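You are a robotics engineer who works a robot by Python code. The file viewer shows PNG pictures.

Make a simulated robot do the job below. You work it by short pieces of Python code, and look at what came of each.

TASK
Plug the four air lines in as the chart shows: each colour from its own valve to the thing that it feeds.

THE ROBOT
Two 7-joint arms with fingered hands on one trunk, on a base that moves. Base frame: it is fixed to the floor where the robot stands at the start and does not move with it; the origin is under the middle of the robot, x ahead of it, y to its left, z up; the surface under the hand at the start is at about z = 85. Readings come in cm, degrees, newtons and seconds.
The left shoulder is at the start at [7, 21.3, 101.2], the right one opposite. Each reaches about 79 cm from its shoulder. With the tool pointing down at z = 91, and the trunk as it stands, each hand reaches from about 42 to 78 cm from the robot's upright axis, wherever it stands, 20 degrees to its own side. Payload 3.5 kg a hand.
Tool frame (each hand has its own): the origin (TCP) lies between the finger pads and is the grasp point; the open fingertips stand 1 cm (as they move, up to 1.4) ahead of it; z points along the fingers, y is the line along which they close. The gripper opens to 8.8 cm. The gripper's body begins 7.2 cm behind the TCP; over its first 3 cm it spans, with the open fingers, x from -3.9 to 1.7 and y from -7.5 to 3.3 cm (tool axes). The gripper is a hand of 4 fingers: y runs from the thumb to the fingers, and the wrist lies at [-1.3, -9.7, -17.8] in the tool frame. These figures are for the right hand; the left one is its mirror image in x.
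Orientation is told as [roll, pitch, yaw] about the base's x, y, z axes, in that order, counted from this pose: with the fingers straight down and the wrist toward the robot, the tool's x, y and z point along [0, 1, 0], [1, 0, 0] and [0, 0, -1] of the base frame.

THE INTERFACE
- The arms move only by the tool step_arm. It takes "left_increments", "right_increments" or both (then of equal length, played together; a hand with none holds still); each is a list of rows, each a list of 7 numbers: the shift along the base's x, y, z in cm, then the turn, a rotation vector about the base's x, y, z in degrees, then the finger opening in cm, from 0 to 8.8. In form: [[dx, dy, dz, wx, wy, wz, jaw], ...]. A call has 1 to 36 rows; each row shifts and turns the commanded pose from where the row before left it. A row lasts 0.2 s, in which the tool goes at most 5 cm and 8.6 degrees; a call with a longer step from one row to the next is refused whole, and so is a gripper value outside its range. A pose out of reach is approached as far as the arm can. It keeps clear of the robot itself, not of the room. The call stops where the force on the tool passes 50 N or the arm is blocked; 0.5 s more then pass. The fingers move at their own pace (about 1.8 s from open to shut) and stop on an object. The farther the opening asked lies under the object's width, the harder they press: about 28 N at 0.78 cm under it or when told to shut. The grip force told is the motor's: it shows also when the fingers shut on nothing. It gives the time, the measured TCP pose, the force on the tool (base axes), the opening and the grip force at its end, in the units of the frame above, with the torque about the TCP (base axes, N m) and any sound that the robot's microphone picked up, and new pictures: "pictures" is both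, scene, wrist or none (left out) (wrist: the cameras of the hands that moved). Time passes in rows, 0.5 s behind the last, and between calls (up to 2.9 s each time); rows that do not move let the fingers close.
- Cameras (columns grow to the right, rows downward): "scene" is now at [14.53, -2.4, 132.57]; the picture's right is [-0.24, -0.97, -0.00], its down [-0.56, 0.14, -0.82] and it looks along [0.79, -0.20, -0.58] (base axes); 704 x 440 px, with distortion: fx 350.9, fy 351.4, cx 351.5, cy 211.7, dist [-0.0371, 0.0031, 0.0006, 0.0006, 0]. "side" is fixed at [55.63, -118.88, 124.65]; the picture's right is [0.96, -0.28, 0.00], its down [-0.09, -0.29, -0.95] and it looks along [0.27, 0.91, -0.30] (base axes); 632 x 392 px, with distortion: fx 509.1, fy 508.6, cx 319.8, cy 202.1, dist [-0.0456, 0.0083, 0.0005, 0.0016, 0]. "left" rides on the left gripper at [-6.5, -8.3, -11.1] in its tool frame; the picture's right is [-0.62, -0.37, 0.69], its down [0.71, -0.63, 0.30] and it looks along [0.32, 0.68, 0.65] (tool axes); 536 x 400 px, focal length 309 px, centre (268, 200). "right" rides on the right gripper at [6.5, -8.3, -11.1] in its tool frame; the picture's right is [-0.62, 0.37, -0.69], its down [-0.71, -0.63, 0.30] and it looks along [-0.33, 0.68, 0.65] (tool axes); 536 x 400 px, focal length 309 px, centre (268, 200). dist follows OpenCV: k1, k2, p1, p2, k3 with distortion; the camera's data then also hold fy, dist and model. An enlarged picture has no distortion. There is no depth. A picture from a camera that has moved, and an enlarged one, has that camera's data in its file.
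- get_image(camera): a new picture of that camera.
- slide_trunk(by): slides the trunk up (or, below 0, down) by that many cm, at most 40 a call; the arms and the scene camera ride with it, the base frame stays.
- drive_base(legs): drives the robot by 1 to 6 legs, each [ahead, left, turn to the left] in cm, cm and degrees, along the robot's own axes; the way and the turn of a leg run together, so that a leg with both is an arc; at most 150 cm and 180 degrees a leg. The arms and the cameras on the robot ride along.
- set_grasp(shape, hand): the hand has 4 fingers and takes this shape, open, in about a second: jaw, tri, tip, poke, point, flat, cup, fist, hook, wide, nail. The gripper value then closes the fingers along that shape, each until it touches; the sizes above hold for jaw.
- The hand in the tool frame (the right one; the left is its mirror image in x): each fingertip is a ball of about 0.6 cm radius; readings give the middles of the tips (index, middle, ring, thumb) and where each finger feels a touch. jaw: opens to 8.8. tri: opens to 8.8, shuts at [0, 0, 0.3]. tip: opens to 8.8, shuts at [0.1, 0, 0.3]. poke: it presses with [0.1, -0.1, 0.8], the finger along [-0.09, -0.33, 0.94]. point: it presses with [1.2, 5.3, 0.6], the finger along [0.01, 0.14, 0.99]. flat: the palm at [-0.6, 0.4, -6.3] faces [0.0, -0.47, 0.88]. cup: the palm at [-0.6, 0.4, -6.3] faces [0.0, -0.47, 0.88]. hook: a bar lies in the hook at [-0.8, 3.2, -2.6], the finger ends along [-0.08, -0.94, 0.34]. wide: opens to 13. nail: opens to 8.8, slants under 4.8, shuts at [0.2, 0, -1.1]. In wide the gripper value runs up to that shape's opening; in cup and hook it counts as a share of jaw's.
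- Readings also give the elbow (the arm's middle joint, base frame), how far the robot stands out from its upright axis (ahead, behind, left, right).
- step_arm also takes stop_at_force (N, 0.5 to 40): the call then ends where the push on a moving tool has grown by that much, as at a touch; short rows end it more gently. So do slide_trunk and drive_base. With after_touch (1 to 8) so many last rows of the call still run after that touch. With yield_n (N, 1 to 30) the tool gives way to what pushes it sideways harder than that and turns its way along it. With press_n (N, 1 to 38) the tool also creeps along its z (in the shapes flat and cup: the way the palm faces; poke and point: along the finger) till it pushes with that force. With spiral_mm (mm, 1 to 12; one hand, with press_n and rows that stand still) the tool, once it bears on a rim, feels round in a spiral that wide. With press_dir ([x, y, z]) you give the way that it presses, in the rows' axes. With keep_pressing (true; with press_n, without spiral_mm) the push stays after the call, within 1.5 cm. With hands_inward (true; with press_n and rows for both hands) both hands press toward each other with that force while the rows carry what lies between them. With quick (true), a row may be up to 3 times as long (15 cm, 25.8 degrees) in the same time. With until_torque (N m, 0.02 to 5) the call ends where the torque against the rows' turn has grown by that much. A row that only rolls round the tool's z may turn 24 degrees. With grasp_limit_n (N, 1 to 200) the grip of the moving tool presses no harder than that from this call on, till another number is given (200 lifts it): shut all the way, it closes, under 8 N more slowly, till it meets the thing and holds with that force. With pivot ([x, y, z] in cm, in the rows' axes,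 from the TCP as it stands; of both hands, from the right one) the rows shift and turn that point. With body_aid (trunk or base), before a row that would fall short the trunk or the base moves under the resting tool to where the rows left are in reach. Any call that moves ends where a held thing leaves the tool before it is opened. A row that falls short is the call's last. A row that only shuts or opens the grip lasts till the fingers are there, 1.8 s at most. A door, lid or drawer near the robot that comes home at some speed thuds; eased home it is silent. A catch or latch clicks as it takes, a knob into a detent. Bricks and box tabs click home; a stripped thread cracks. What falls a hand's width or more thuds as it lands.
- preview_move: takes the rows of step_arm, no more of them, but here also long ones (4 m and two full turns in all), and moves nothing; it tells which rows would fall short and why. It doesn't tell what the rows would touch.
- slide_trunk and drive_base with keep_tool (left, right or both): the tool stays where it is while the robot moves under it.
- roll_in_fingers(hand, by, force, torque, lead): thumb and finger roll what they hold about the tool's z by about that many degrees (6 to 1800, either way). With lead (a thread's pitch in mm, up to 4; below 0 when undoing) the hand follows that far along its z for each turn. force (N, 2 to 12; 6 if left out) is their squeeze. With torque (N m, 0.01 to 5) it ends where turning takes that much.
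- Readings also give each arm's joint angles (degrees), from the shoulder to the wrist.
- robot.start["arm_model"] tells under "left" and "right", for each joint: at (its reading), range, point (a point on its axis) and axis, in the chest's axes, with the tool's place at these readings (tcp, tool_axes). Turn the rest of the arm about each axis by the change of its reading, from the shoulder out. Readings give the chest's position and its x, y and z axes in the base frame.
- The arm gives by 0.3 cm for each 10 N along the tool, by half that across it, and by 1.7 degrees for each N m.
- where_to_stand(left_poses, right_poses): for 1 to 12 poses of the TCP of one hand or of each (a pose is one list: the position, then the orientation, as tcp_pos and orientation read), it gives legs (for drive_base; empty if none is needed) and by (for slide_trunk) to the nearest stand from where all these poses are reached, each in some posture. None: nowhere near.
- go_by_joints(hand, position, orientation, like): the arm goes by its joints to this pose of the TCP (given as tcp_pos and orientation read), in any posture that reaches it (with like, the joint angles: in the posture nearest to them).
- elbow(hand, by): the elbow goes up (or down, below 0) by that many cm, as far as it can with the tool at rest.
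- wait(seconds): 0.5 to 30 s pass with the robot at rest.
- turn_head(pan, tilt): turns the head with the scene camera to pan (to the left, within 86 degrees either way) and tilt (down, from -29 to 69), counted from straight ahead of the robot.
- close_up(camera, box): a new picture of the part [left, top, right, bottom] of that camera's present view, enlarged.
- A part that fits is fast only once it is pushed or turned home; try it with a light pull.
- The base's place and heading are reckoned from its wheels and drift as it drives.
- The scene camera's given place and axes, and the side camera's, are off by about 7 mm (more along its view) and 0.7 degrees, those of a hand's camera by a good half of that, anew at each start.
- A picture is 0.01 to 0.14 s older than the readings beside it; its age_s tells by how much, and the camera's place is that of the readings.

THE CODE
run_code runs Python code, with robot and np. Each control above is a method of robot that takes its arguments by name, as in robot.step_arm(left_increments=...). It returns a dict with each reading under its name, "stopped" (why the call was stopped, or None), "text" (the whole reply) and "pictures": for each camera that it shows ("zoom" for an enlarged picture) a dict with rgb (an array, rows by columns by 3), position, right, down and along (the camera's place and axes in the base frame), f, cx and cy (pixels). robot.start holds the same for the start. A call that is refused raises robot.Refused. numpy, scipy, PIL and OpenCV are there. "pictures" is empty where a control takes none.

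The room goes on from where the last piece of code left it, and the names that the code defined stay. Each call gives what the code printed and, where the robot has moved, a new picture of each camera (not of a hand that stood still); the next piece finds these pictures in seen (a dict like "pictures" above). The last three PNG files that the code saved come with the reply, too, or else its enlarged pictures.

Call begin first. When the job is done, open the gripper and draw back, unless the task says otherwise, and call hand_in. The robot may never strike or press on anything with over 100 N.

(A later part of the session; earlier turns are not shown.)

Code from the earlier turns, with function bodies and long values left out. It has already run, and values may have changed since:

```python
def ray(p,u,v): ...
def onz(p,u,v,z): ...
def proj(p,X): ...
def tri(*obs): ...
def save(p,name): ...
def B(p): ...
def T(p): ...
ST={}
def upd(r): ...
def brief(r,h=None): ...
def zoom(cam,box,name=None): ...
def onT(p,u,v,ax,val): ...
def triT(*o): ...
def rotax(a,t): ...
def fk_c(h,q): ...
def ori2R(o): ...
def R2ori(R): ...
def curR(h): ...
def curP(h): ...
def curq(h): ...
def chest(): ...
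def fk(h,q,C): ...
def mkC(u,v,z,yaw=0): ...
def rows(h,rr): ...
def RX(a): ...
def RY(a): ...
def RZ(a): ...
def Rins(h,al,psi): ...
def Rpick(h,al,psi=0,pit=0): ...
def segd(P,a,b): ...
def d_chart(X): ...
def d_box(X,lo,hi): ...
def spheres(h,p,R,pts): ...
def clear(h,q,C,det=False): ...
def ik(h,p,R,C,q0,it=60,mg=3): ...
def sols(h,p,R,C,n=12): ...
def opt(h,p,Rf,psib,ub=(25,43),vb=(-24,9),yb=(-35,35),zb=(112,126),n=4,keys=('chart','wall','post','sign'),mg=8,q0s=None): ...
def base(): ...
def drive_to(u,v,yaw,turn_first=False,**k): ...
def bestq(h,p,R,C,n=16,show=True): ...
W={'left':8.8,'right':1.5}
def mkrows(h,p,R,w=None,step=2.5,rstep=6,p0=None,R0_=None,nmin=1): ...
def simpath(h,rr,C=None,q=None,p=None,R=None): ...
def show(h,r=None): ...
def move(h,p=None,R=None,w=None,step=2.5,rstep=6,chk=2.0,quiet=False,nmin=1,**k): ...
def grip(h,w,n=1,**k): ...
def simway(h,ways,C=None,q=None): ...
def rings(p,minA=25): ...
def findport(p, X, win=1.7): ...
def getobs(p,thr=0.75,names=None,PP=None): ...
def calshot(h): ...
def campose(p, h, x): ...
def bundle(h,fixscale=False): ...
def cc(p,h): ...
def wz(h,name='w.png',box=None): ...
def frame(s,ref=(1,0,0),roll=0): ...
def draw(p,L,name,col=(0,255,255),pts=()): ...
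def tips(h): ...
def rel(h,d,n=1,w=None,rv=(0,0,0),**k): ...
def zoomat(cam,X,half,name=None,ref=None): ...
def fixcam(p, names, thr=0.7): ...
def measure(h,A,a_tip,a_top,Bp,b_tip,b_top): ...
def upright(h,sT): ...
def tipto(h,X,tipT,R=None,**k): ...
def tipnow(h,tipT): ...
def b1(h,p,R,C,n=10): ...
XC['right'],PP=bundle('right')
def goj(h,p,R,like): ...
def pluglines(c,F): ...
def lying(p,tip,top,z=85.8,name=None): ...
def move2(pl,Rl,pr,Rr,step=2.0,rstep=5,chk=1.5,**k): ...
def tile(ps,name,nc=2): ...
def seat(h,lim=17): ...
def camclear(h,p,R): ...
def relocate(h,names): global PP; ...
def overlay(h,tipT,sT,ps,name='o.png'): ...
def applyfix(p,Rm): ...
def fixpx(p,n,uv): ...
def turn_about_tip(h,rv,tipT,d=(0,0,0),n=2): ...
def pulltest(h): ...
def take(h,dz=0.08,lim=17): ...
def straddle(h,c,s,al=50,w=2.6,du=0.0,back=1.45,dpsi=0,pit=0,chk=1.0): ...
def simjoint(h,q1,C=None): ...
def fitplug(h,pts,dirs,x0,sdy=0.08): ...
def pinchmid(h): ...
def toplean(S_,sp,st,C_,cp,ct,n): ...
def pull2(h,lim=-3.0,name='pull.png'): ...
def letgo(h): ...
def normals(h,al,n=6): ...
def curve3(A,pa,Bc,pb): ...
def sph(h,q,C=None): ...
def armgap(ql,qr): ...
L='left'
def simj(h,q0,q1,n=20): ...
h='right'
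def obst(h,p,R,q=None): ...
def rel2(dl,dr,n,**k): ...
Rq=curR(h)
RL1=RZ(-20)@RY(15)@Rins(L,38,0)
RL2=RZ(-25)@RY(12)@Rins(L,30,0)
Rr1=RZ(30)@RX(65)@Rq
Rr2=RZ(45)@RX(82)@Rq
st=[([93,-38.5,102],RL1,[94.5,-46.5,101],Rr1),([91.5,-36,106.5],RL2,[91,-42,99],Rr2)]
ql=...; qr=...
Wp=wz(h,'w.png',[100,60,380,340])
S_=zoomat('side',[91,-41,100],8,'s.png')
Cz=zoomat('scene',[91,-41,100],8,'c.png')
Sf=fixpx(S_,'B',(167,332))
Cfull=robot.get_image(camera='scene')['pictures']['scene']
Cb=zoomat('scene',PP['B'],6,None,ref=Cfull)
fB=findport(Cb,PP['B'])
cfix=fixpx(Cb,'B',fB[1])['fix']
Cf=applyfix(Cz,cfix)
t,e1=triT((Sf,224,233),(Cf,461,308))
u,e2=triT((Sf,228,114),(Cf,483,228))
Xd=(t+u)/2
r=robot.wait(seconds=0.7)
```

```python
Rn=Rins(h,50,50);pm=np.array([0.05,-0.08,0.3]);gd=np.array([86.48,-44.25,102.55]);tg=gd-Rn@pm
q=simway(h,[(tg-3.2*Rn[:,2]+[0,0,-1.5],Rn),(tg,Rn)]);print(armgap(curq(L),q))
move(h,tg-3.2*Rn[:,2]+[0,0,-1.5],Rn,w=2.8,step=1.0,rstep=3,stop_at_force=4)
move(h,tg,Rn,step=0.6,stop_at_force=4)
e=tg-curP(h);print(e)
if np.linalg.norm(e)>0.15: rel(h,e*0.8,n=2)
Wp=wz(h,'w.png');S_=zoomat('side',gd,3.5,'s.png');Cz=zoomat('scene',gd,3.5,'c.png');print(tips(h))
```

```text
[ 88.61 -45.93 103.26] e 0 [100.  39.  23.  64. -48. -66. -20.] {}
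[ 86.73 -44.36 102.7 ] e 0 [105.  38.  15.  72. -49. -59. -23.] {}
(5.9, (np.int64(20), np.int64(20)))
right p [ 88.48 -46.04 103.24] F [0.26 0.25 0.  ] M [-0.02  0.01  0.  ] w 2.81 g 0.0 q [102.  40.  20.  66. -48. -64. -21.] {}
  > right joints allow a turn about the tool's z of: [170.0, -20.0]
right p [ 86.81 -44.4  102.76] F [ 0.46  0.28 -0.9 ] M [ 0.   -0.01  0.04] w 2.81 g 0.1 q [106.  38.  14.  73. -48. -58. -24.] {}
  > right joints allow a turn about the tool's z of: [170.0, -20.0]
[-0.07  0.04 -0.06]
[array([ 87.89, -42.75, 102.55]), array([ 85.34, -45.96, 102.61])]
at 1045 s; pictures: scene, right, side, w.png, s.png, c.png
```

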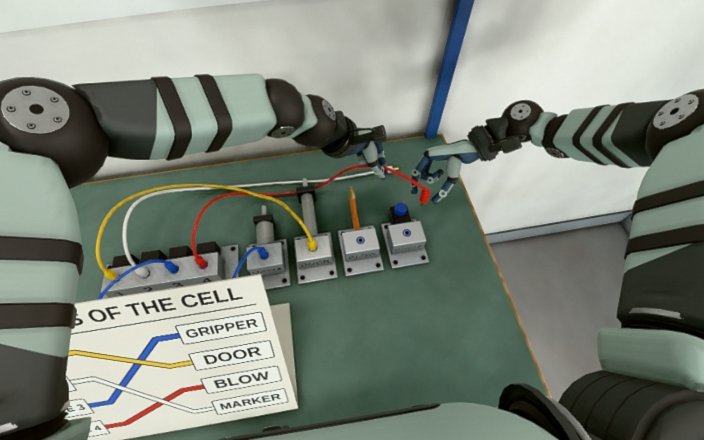

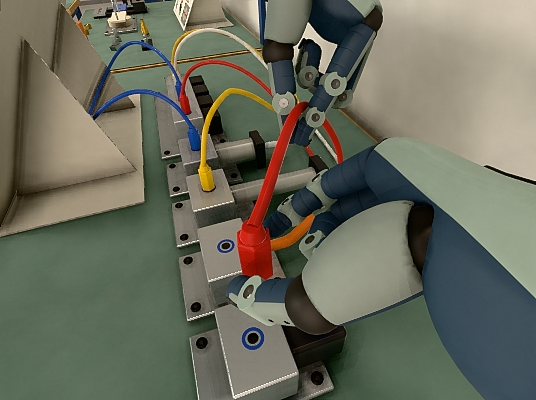

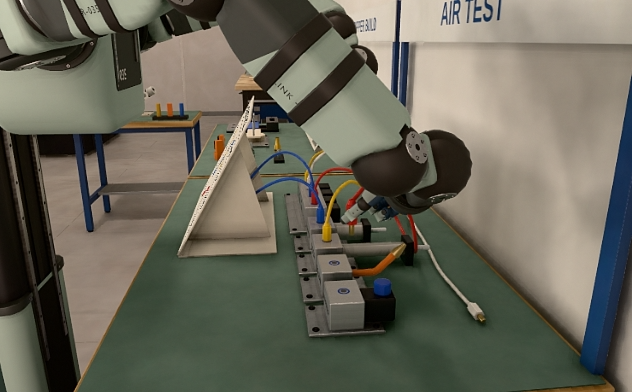

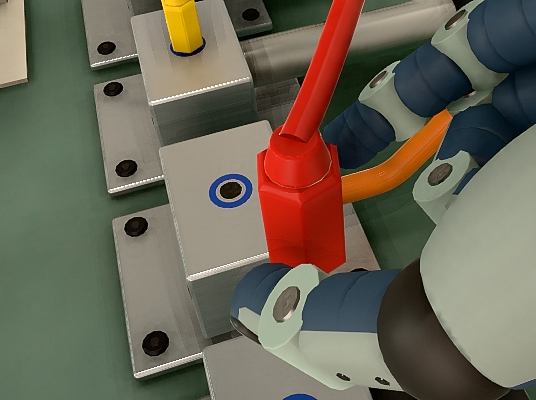

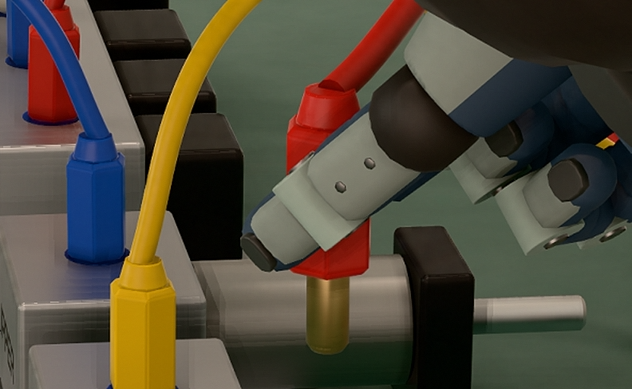

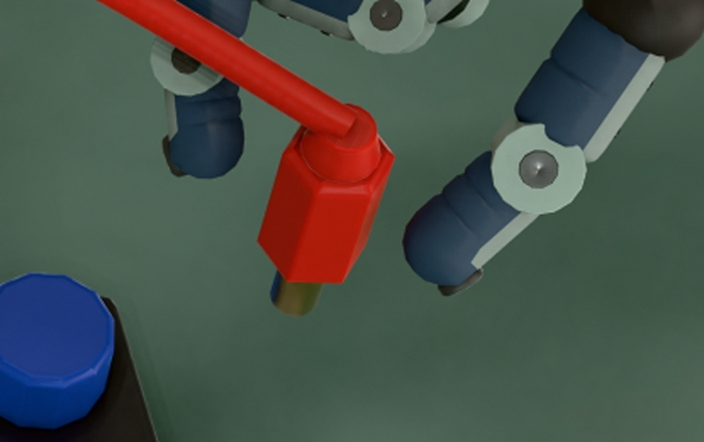

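```python
r=grip(h,1.7,2,grasp_limit_n=14)
r=grip(h,0,3,grasp_limit_n=14);show(h,r);normals(h,50,3)
Wp=wz(h,'w.png');S_=zoomat('side',gd,3.5,'s.png');Cz=zoomat('scene',gd,3.5,'c.png');print(tips(h))
```

```text
right p [ 86.81 -44.41 102.73] F [ 0.02 -0.1  -1.1 ] M [ 0.03  0.05 -0.01] w 1.5 g 6.0 q [106.  38.  14.  73. -48. -58. -24.] {}
  > left_mean force: [0.33, 0.0, -0.31]
  > right_mean force: [-0.12, -0.21, -0.09]
  > right_touch: [[0.08, 0.82, 0.31], -, -, [0.07, -0.67, 0.16]]
  > right joints allow a turn about the tool's z of: [170.0, -20.0]
[[ 0.11  0.71  0.42]
 [ 0.09 -0.83  0.32]
 [-0.04  1.08  0.27]
 [ 0.03 -1.16  0.3 ]] g 6.5 w 1.21
outward comps 0.20877132644376437 0.05174552007795014 sep 1.54
[array([ 87.36, -43.46, 102.53]), array([ 85.87, -45.14, 102.58])]
at 1048 s; pictures: scene, right, side, w.png, s.png, c.png
```

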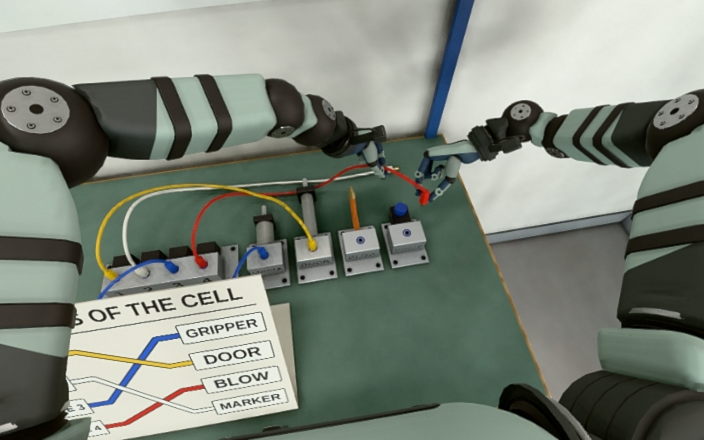

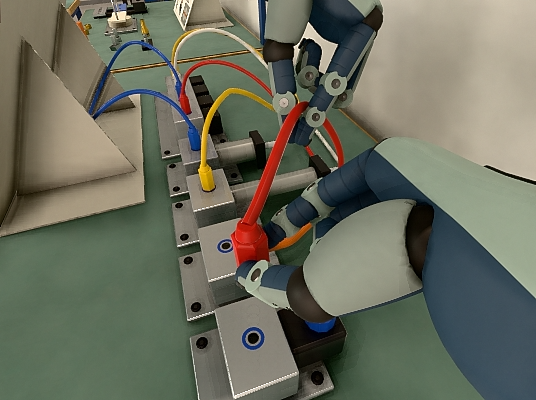

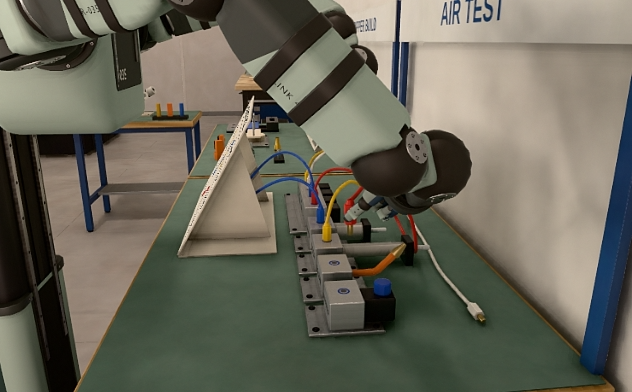

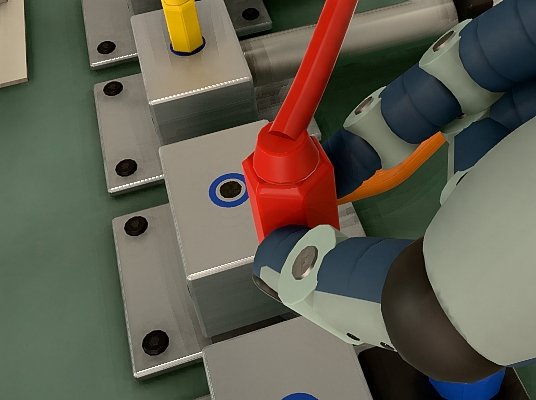

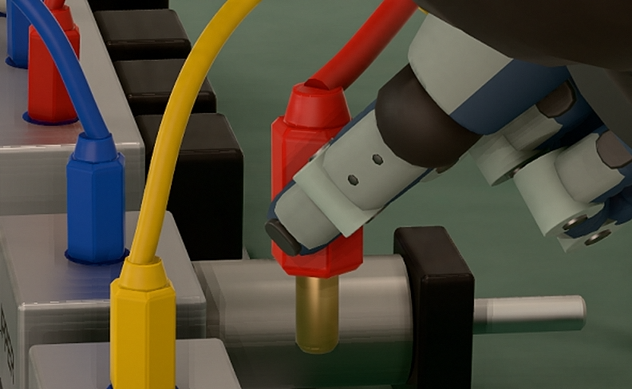

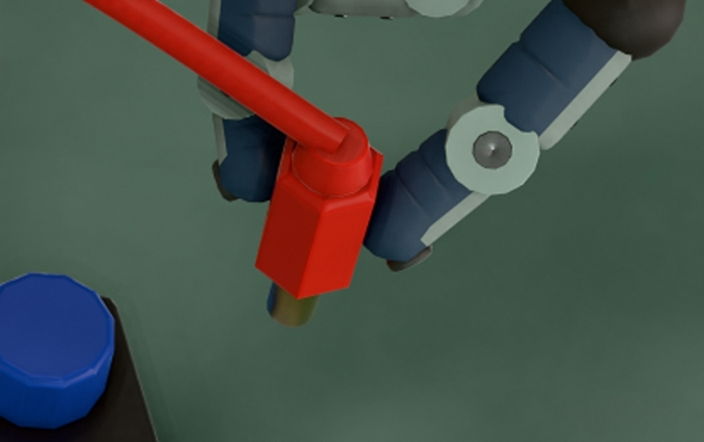

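```python
Sf=fixpx(S_,'B',(0,0)) if False else applyfix(S_,Sf['fix']);Cf=applyfix(Cz,cfix)
tipT,sT=measure(h,Sf,(317,347),(317,88),Cf,(290,309),(340,140))
RL3=RZ(-30)@RY(12)@Rins(L,22,0)
def ringpose(Pr,off=(3.2,5.0,8.4)): return np.array(Pr)+off+2.0*RL3[:,2]
P1=curP(h)+[0,5,-3];Rr=curR(h);P2=PP['B']+[0,0,1.3]-Rr@tipT
ql,qr=curq(L),curq(h)
st=[(ringpose(P1,(3.8,5.6,7.2)),RL3,P1,Rr),(ringpose(P2),RL3,P2,Rr)]
for a,Ra,b,Rb_ in st:
    ql=ik(L,np.array(a,float),Ra,chest(),ql)[0];qr=ik(h,np.array(b,float),Rb_,chest(),qr)[0];print(a,b,ql.round(0),qr.round(0),armgap(ql,qr),obst(h,b,Rb_,qr))
for a,Ra,b,Rb_ in st:
    r=move2(a,Ra,b,Rb_,step=0.8,rstep=2.5,stop_at_force=3.5)
    if r['stopped']: break
Xm=PP['B']+[0,0,3]
Wp=wz(h,'w.png');S_=zoomat('side',Xm,4.0,'s.png');Cz=zoomat('scene',Xm,4,'c.png')
```

```text
tip [ 86.39 -44.18  99.57] [0.03, 0.03] top [ 86.34 -44.07 104.46] [0.05, 0.05] len 4.89 lean of top toward u,v (deg) [-0.6   1.31]
in tool: tip [-2.14 -0.08  2.39] dir [-0.78 -0.01  0.62]
[ 89.9  -34.26 105.13] [ 86.81 -39.41  99.74] [114.   4.  54.  88.  27. -11. -16.] [101.  32.  16.  74. -47. -51. -25.] (4.6, (np.int64(20), np.int64(18))) {'e': 0, 'nozzle': (11.6, 20), 'knob': (7.8, 21), 'cyl': (18.3, 20), 'blk': (9.6, 21), 'table': (14.6, 21)}
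[ 88.78 -28.16 101.16] [ 86.28 -32.7   94.57] [112.  14.  49.  97.  23.  -5. -21.] [ 94.  23.  18.  73. -44. -41. -27.] (4.8, (np.int64(20), np.int64(18))) {'e': 0, 'nozzle': (5.5, 18), 'knob': (4.4, 14), 'cyl': (9.8, 20), 'blk': (4.4, 21), 'table': (9.4, 21)}
left p [ 90.88 -36.29 105.  ] F [-0.56  0.31  0.8 ] M [ 0.01 -0.02 -0.03] w 0.0 g 4.8 q [111.   4.  56.  85.  25. -11. -12.] {}
right p [ 86.93 -42.29 101.61] F [ 0.64  0.42 -0.4 ] M [0.01 0.   0.  ] w 0.0 g 2.1 q [105.  35.  14.  75. -47. -54. -25.] {'blocks': 11.1}
  STOPPED stopped in row 5 (right hand): the held thing left the tool; the commanded pose is now the measured one
  > left joints allow a turn about the tool's z of: [90.0, -50.0]
  > right joints allow a turn about the tool's z of: [170.0, -30.0]
  > stopped in row 5 (right hand): the held thing left the tool; the commanded pose is now the measured one
at 1051 s; pictures: scene, right, left, side, w.png, s.png, c.png
```

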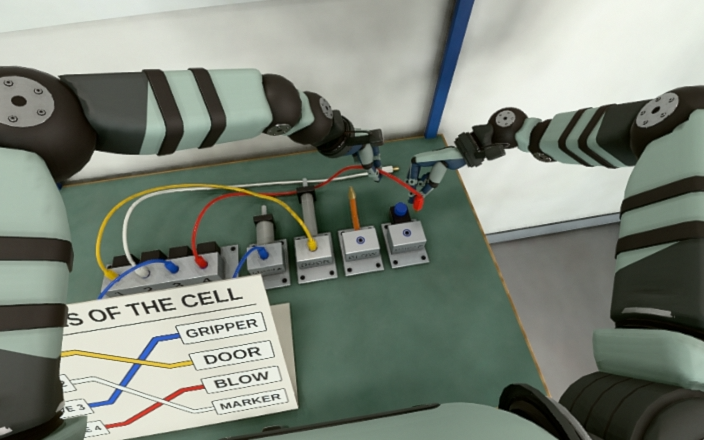

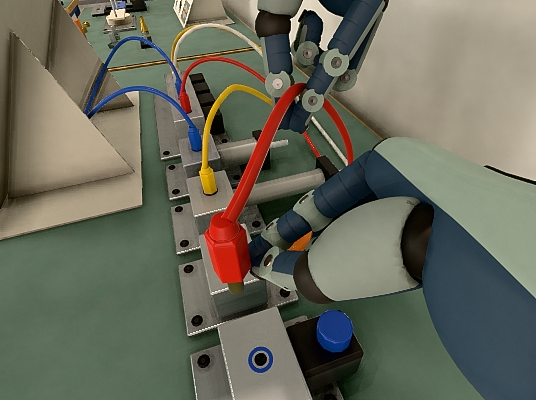

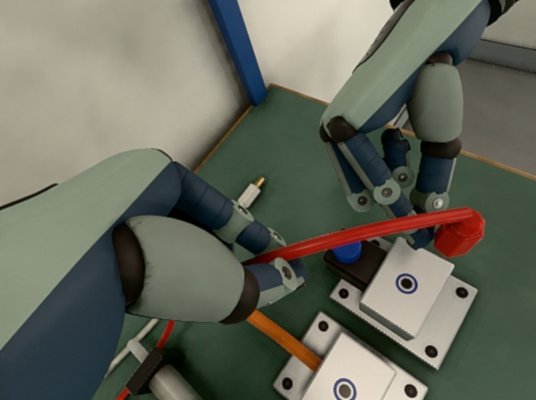

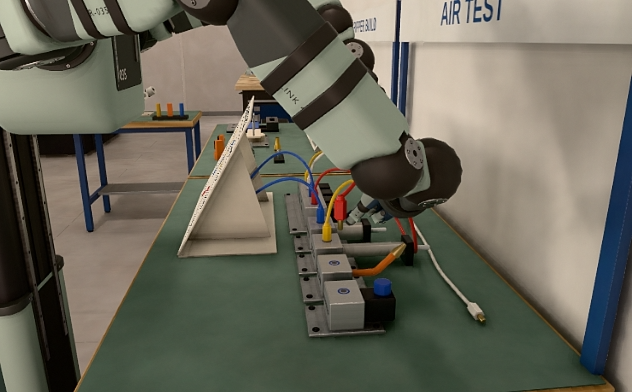

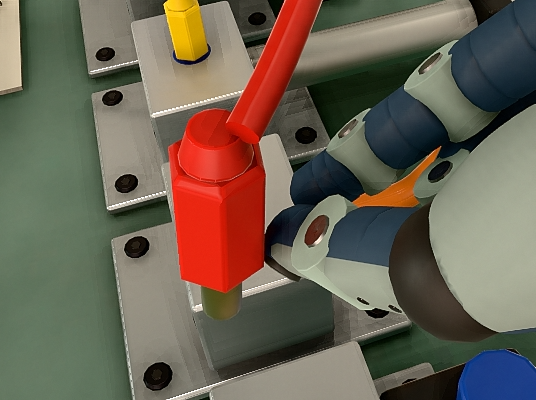

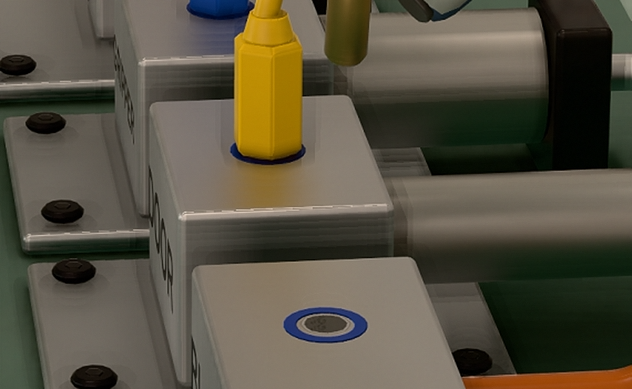

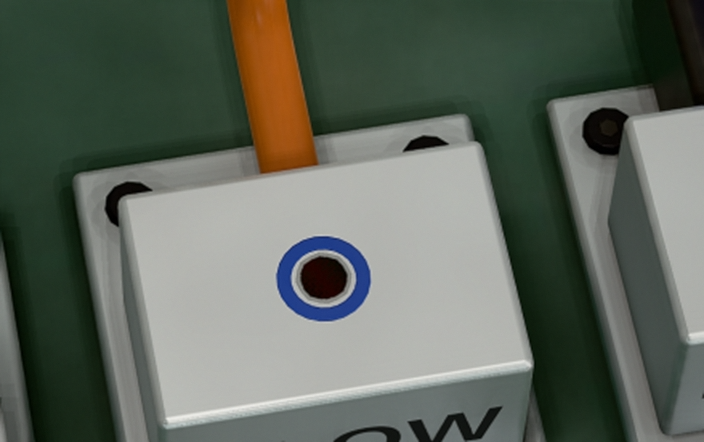

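```python
W[h]=0
rel(h,-2.5*curR(h)[:,2]+[0.5,-1.5,0],n=4,stop_at_force=4)
r=grip(h,3.0,2,grasp_limit_n=17)
RL4=RZ(-42)@RY(10)@Rins(L,18,0)
Pl=np.array([92.5,-27.5,103.5])
q=simway(L,[(Pl,RL4),([92.5,-27,96],RL4)]);print(armgap(q,curq(h)),obst(L,[92.5,-27,96],RL4,q))
move(L,Pl,RL4,step=0.6,rstep=2,stop_at_force=3.5)
move(h,[89.5,-39.5,99],Rins(h,50,50),step=1.0,stop_at_force=4)
r=robot.wait(seconds=2);upd(r)
Xm=PP['B']+[0,0,6]
Wp=wz(h,'w.png',[100,100,340,340]);S_=zoomat('side',Xm,7.0,'s.png');Cz=zoomat('scene',Xm,7,'c.png')
```

```text
right p [ 88.9  -45.03 102.99] F [ 0.21 -0.06  0.5 ] M [ 0.01 -0.01  0.01] w 0.0 g 13.7 q [101.  38.  21.  65. -48. -64. -20.] {}
  > right joints allow a turn about the tool's z of: [170.0, -20.0]
[ 92.5 -27.5 103.5] e 0 [114.  10.  46.  86.  19. -19. -35.] {}
[ 92.5 -27.   96. ] e 0 [104.   9.  43.  82.  15. -14. -39.] {'chart': (10.9, 8), 'blocks': (7.4, 20)}
(15.1, (np.int64(18), np.int64(20))) {'e': 0, 'nozzle': (5.2, 20), 'knob': (13.4, 20), 'cyl': (8.4, 21), 'blk': (9.5, 19), 'table': (12.3, 20)}
left p [ 92.49 -27.54 103.58] F [ 0.21 -0.06  0.  ] M [-0.02 -0.01  0.  ] w 0.0 g 4.8 q [115.  10.  46.  87.  18. -18. -34.] {}
  > left joints allow a turn about the tool's z of: [80.0, -80.0]
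right p [ 89.15 -39.37  99.23] F [ 0.28  0.15 -0.3 ] M [ 0.01 -0.01  0.02] w 3.15 g 0.1 q [ 97.  31.  21.  66. -46. -54. -23.] {'blocks': 8.7}
  > right joints allow a turn about the tool's z of: [160.0, -20.0]
at 1068 s; pictures: scene, right, left, side, w.png, s.png, c.png
```

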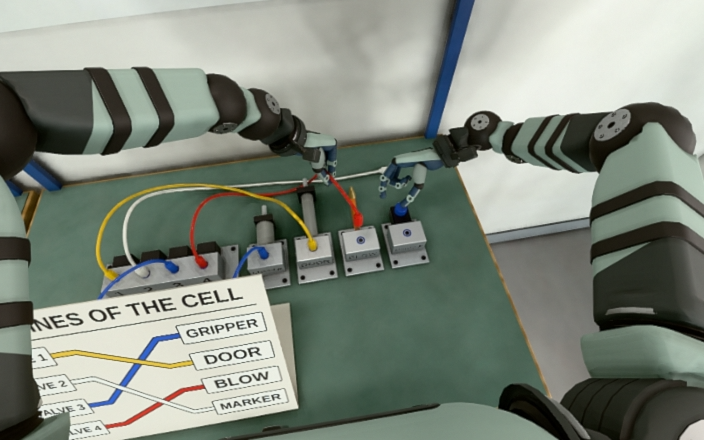

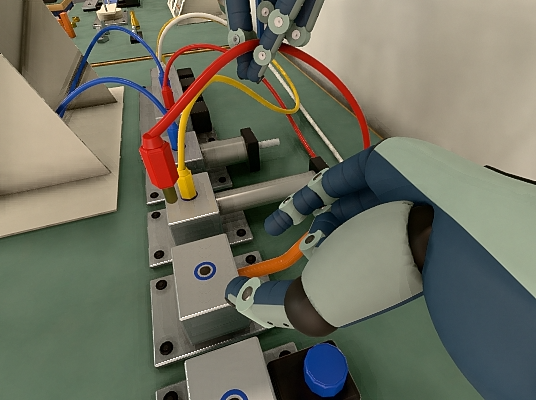

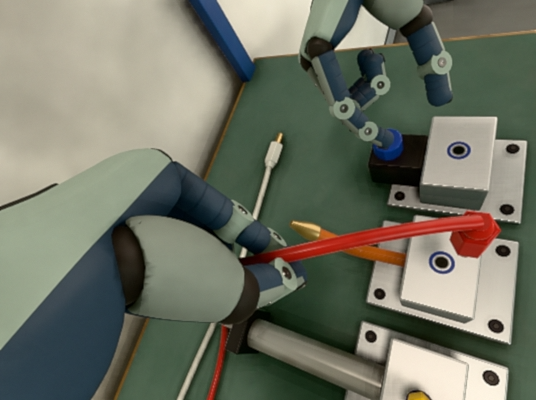

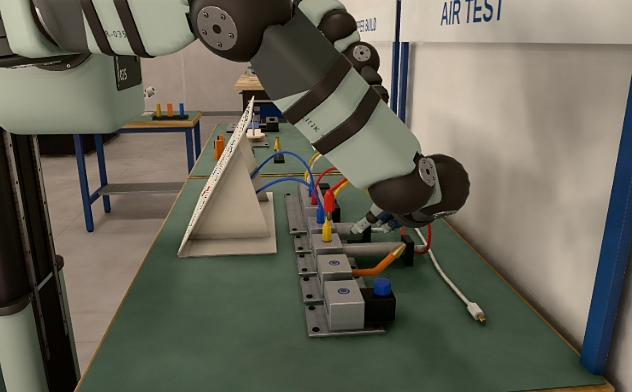

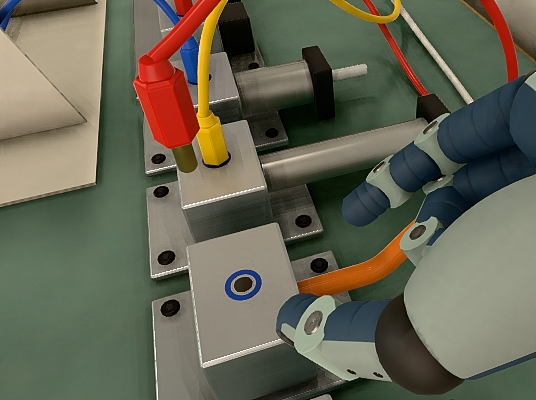

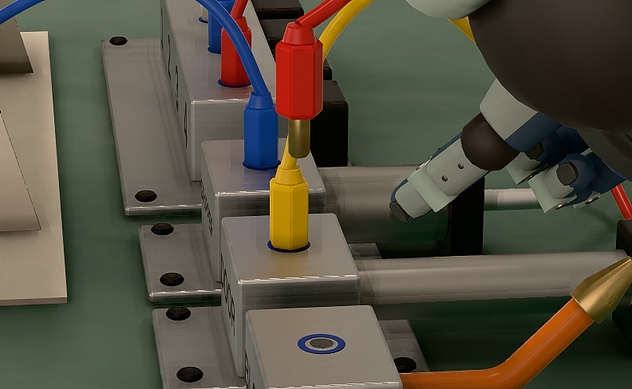

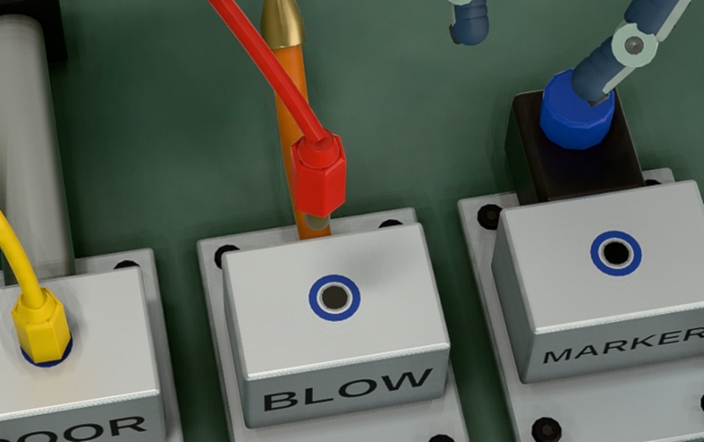

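```python
def hang(S_,sp,st,stop_,C_,cp,ct,ctop,n):
    Sf=fixpx(S_,n,sp);Cf=fixpx(C_,n,cp);t,e1=triT((Sf,*st),(Cf,*ct));u,e2=triT((Sf,*stop_),(Cf,*ctop))
    print('tip-port',t-PP[n],e1,'top-port',u-PP[n],e2,'len',np.linalg.norm(t-u).round(2));return t-PP[n],u-PP[n]
dt,du=hang(S_,(321,343),(299,153),(299,25),Cz,(334,297),(317,220),(318,141),'B')
d=np.array([0,0,1.3])-np.array([(dt[0]+du[0])/2,(dt[1]+du[1])/2,dt[2]])
rel(L,d,n=14,stop_at_force=3)
r=robot.wait(seconds=2);upd(r)
Xm=PP['B']+[0,0,3]
Wp=wz(h,'w.png',[130,170,290,330]);S_=zoomat('side',Xm,4.0,'s.png');Cz=zoomat('scene',Xm,4,'c.png')
```

```text
tip-port [-0.75  0.89  7.12] [0.02, 0.02] top-port [-0.75  0.96 11.93] [0.01, 0.01] len 4.81
left p [ 93.27 -28.32  97.57] F [ 0.13  0.43 -1.1 ] M [-0.01  0.01 -0.03] w 0.0 g 4.8 q [106.   7.  43.  80.  15. -15. -36.] {'chart': 11.9, 'blocks': 9.2}
  > left joints allow a turn about the tool's z of: [60.0, -70.0]
at 1074 s; pictures: scene, left, side, w.png, s.png, c.png
```

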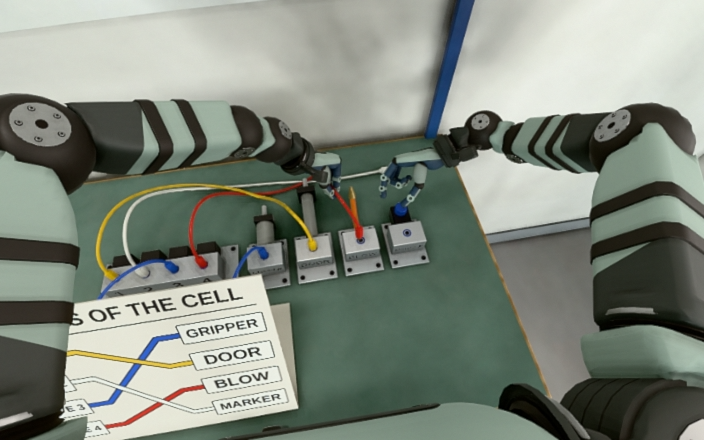

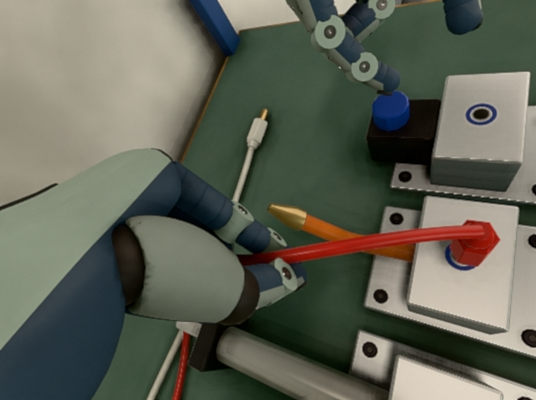

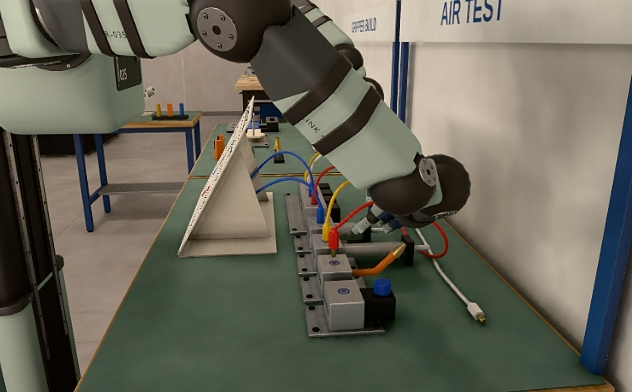

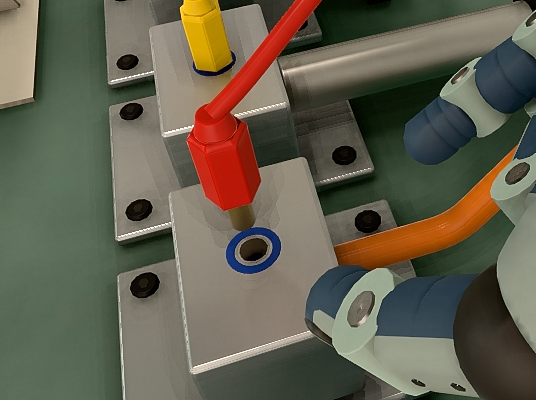

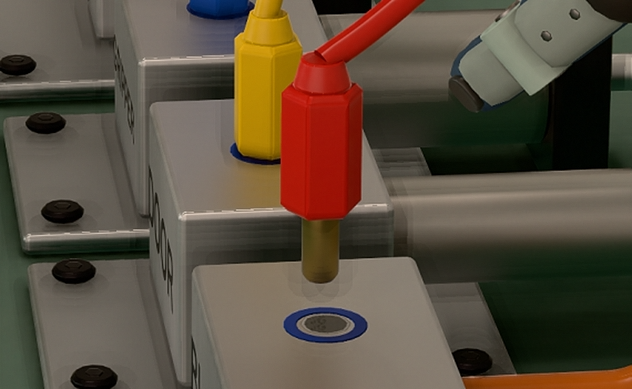

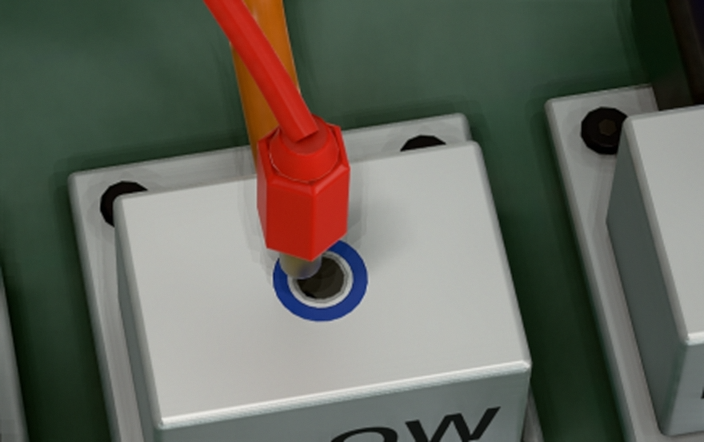

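```python
dt,du=hang(S_,(325,324),(320,277),(324,60),Cz,(321,279),(299,263),(305,137),'B')
rel(L,[-dt[0],-dt[1],0.45-dt[2]],n=6,stop_at_force=3)
r=robot.wait(seconds=2);upd(r)
Wp=wz(h,'w.png',[160,210,250,300]);S_=zoomat('side',Xm,4.0,'s.png');Cz=zoomat('scene',Xm,4,'c.png')
```

```text
tip-port [-0.04  0.45  0.88] [0.01, 0.01] top-port [-0.01  0.45  5.72] [0.01, 0.01] len 4.84
left p [ 93.23 -28.68  97.26] F [ 0.37 -0.95  0.  ] M [ 0.   -0.01 -0.05] w 0.0 g 5.4 q [106.   6.  44.  80.  15. -15. -36.] {'chart': 11.7, 'blocks': 8.8}
  > left joints allow a turn about the tool's z of: [70.0, -70.0]
at 1077 s; pictures: scene, left, side, w.png, s.png, c.png
```

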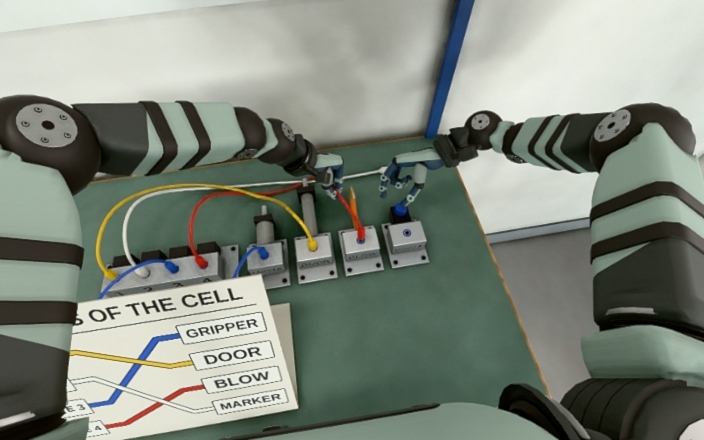

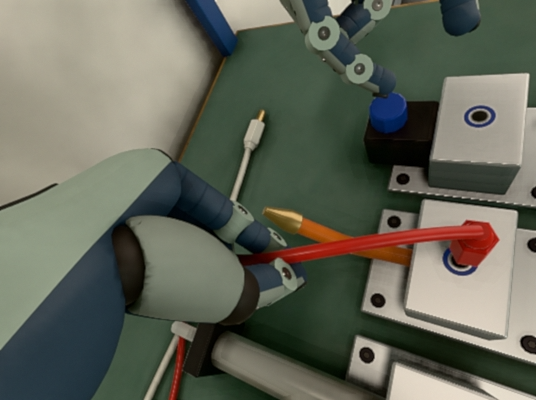

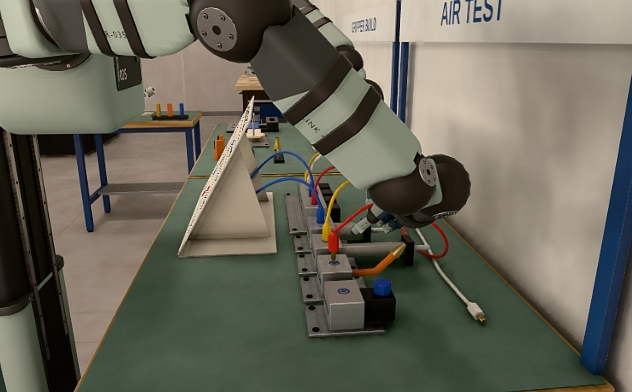

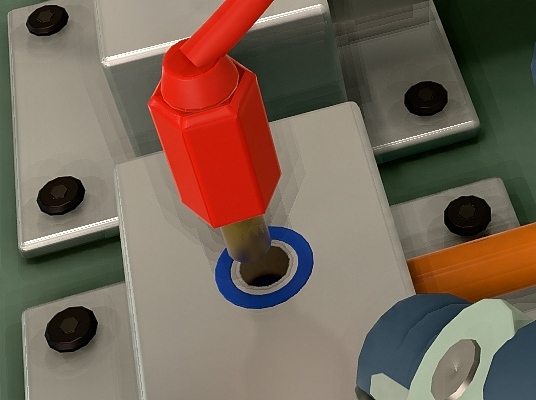

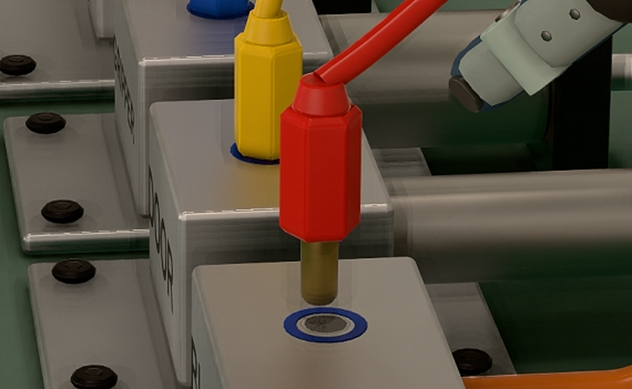

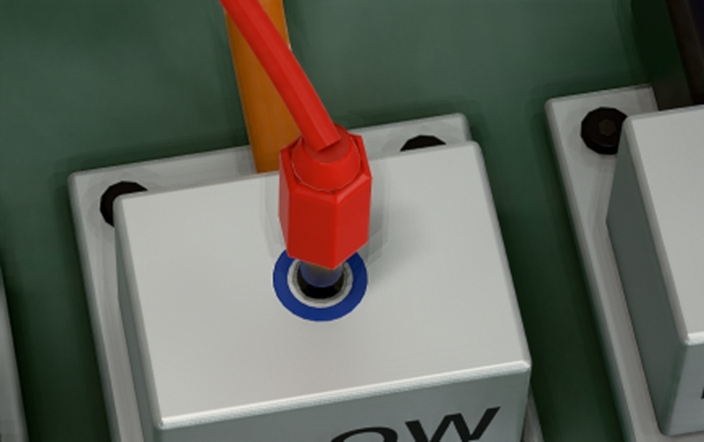

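```python
dt,du=hang(S_,(325,324),(319,299),(323,82),Cz,(321,279),(321,268),(327,146),'B')
rel(L,[-dt[0],-dt[1],-0.1],n=2)
rel(L,[0,0,-1.9],n=10,stop_at_force=3)
Wp=wz(h,'w.png',[160,210,250,300]);S_=zoomat('side',Xm,4.0,'s.png');Cz=zoomat('scene',Xm,4,'c.png')
```

```text
tip-port [-0.1   0.03  0.58] [0.03, 0.03] top-port [-0.08  0.06  5.39] [0.01, 0.01] len 4.81
left p [ 93.32 -28.73  97.14] F [-0.33 -0.46 -0.6 ] M [-0.   -0.03  0.  ] w 0.0 g 5.1 q [105.   6.  43.  79.  15. -16. -36.] {'chart': 11.6, 'blocks': 8.7}
  > left joints allow a turn about the tool's z of: [60.0, -70.0]
left p [ 93.41 -28.73  95.24] F [ 0.18 -0.48 -0.3 ] M [ 0.04 -0.01 -0.06] w 0.0 g 4.6 q [103.   5.  42.  78.  14. -15. -37.] {'chart': 10.6, 'table': 11.6, 'blocks': 7.0}
  > left joints allow a turn about the tool's z of: [60.0, -70.0]
at 1081 s; pictures: scene, left, side, w.png, s.png, c.png
```

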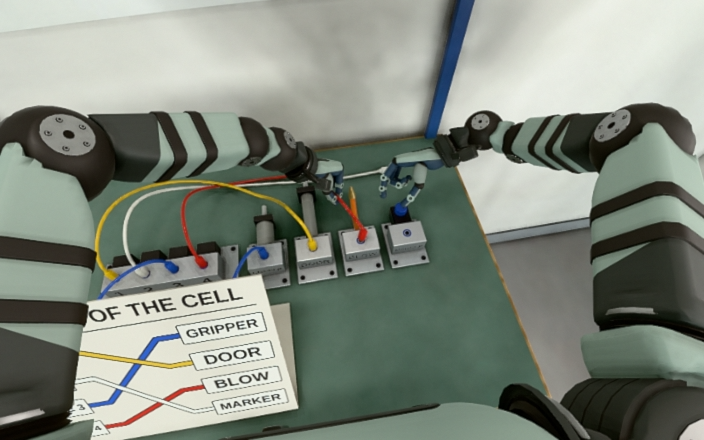

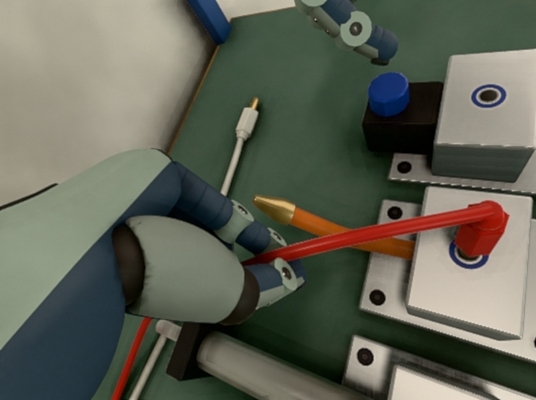

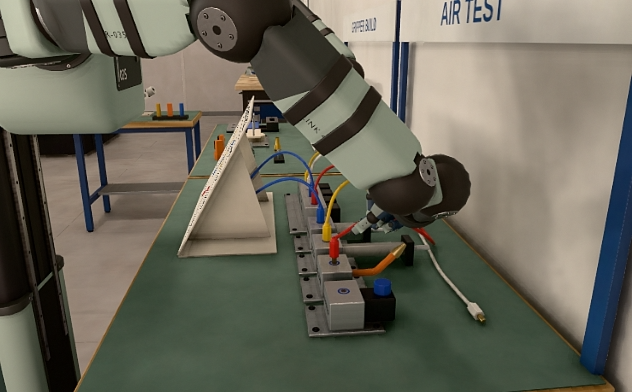

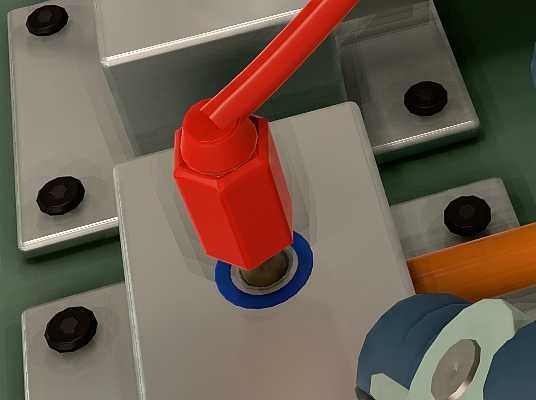

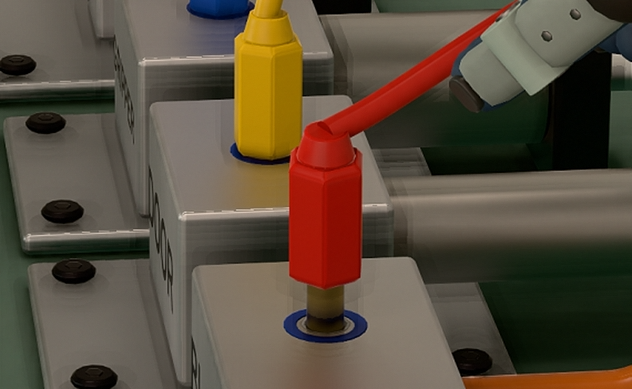

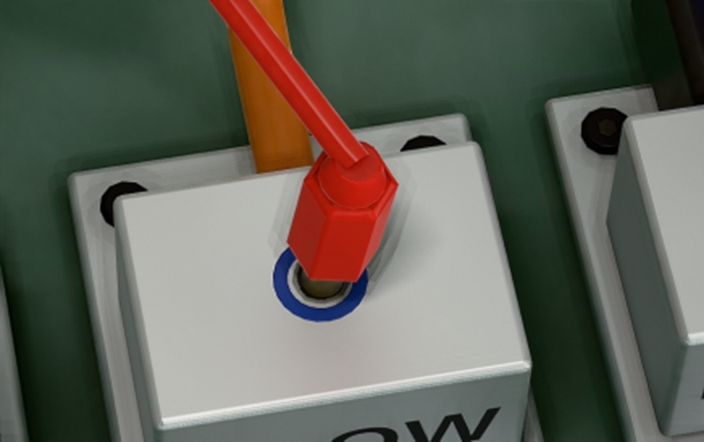

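```python
rel(L,[0.1,0.5,0],n=3)
for al,ps in((50,42),(50,50),(46,42),(46,50),(44,35)):
    Rn=Rins(h,al,ps);p_=PP['B']+[0.3,-0.1,1.0];q=ik(h,p_+[0,0,1],Rn,chest(),curq(h))[0];print(al,ps,obst(h,p_,Rn),armgap(curq(L),q))
Wp=wz(h,'w.png',[160,210,250,300]);S_=zoomat('side',Xm,4.0,'s.png');Cz=zoomat('scene',Xm,4,'c.png')
```

```text
left p [ 93.42 -28.27  95.21] F [0.28 0.15 1.  ] M [-0.02 -0.03  0.  ] w 0.0 g 4.9 q [103.   6.  42.  78.  13. -15. -37.] {'chart': 10.6, 'table': 11.6, 'blocks': 7.0}
  > left joints allow a turn about the tool's z of: [60.0, -70.0]
50 42 {'e': 0, 'nozzle': (3.8, 18), 'knob': (1.4, 14), 'cyl': (8.3, 20), 'blk': (0.9, 21), 'table': (5.9, 21)} (4.7, (np.int64(20), np.int64(18)))
50 50 {'e': 0, 'nozzle': (3.3, 18), 'knob': (1.0, 14), 'cyl': (7.8, 20), 'blk': (1.0, 21), 'table': (5.9, 21)} (4.0, (np.int64(20), np.int64(18)))
46 42 {'e': 0, 'nozzle': (4.1, 18), 'knob': (2.1, 14), 'cyl': (8.3, 20), 'blk': (1.2, 21), 'table': (6.2, 21)} (4.6, (np.int64(20), np.int64(18)))
46 50 {'e': 0, 'nozzle': (3.6, 18), 'knob': (1.7, 14), 'cyl': (7.8, 20), 'blk': (1.2, 21), 'table': (6.2, 21)} (4.0, (np.int64(20), np.int64(18)))
44 35 {'e': 0, 'nozzle': (4.4, 20), 'knob': (2.9, 14), 'cyl': (8.7, 20), 'blk': (1.3, 21), 'table': (6.3, 21)} (5.2, (np.int64(20), np.int64(18)))
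at 1082 s; pictures: scene, left, side, w.png, s.png, c.png
```

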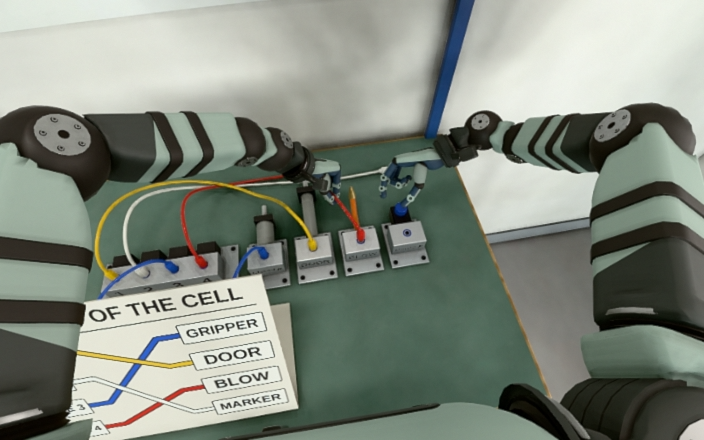

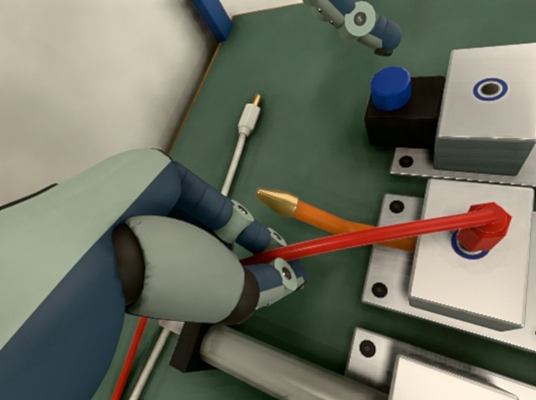

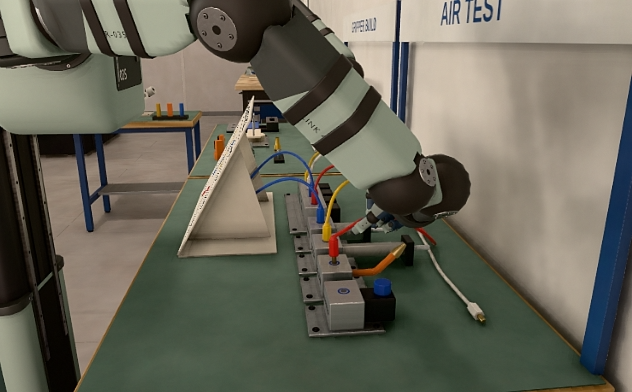

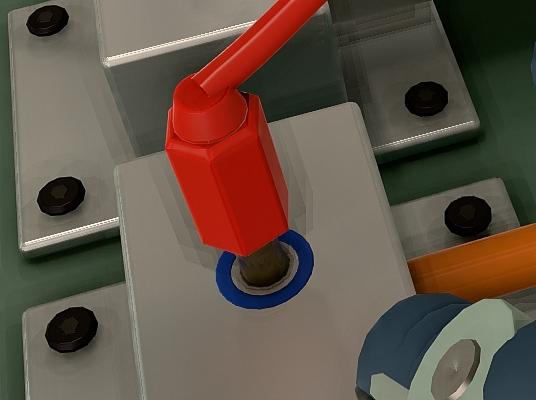

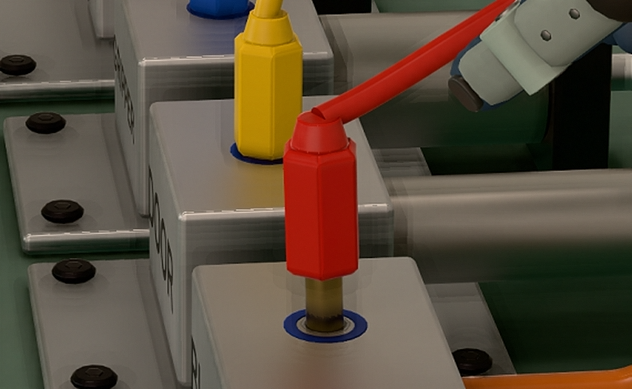

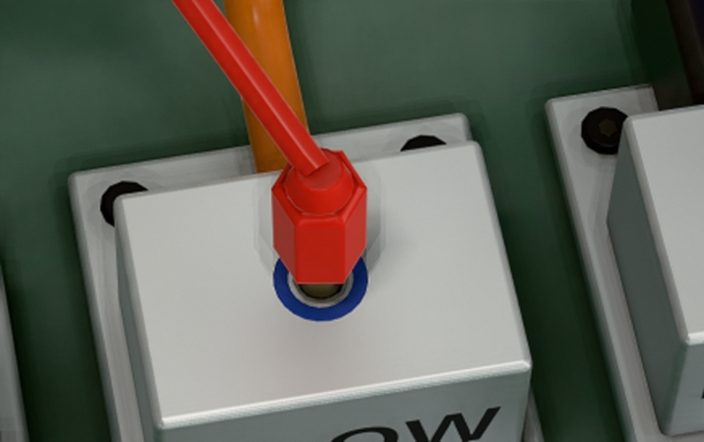

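```python
Rn=Rins(h,46,46);gd=PP['B']+[-0.06,0.04,2.6];tg=gd-Rn@pm
move(h,tg+[2.2,-2.8,2.0],Rn,w=2.6,step=1.0,rstep=3,stop_at_force=4)
move(h,tg,Rn,step=0.5,stop_at_force=3)
e=tg-curP(h);print(e)
if np.linalg.norm(e)>0.15: rel(h,e*0.8,n=2)
Wp=wz(h,'w.png');S_=zoomat('side',Xm,4.0,'s.png');Cz=zoomat('scene',Xm,4,'c.png');print(tips(h),gd)
```

```text
right p [ 88.34 -35.31  94.81] F [-0.54  0.21  0.1 ] M [-0.   -0.05 -0.01] w 2.59 g 0.2 q [ 97.  26.  16.  74. -43. -38. -29.] {'table': 10.0, 'blocks': 4.7}
  > right joints allow a turn about the tool's z of: [170.0, -30.0]
right p [ 86.12 -32.71  93.1 ] F [0.3  0.05 0.  ] M [ 0.01  0.02 -0.03] w 2.59 g 0.0 q [ 96.  23.  14.  80. -42. -31. -32.] {'table': 8.3, 'blocks': 3.0}
  > right joints allow a turn about the tool's z of: [170.0, -40.0]
[-0.07  0.15 -0.23]
right p [ 86.   -32.59  93.01] F [-0.09  0.49  0.1 ] M [-0.02 -0.01 -0.03] w 2.59 g 0.1 q [ 96.  23.  15.  80. -42. -31. -32.] {'table': 8.3, 'blocks': 3.0}
  > right joints allow a turn about the tool's z of: [170.0, -40.0]
[array([ 87.18, -31.06,  92.83]), array([ 84.54, -33.93,  92.89])] [ 85.81 -32.44  92.7 ]
at 1087 s; pictures: scene, right, side, w.png, s.png, c.png
```

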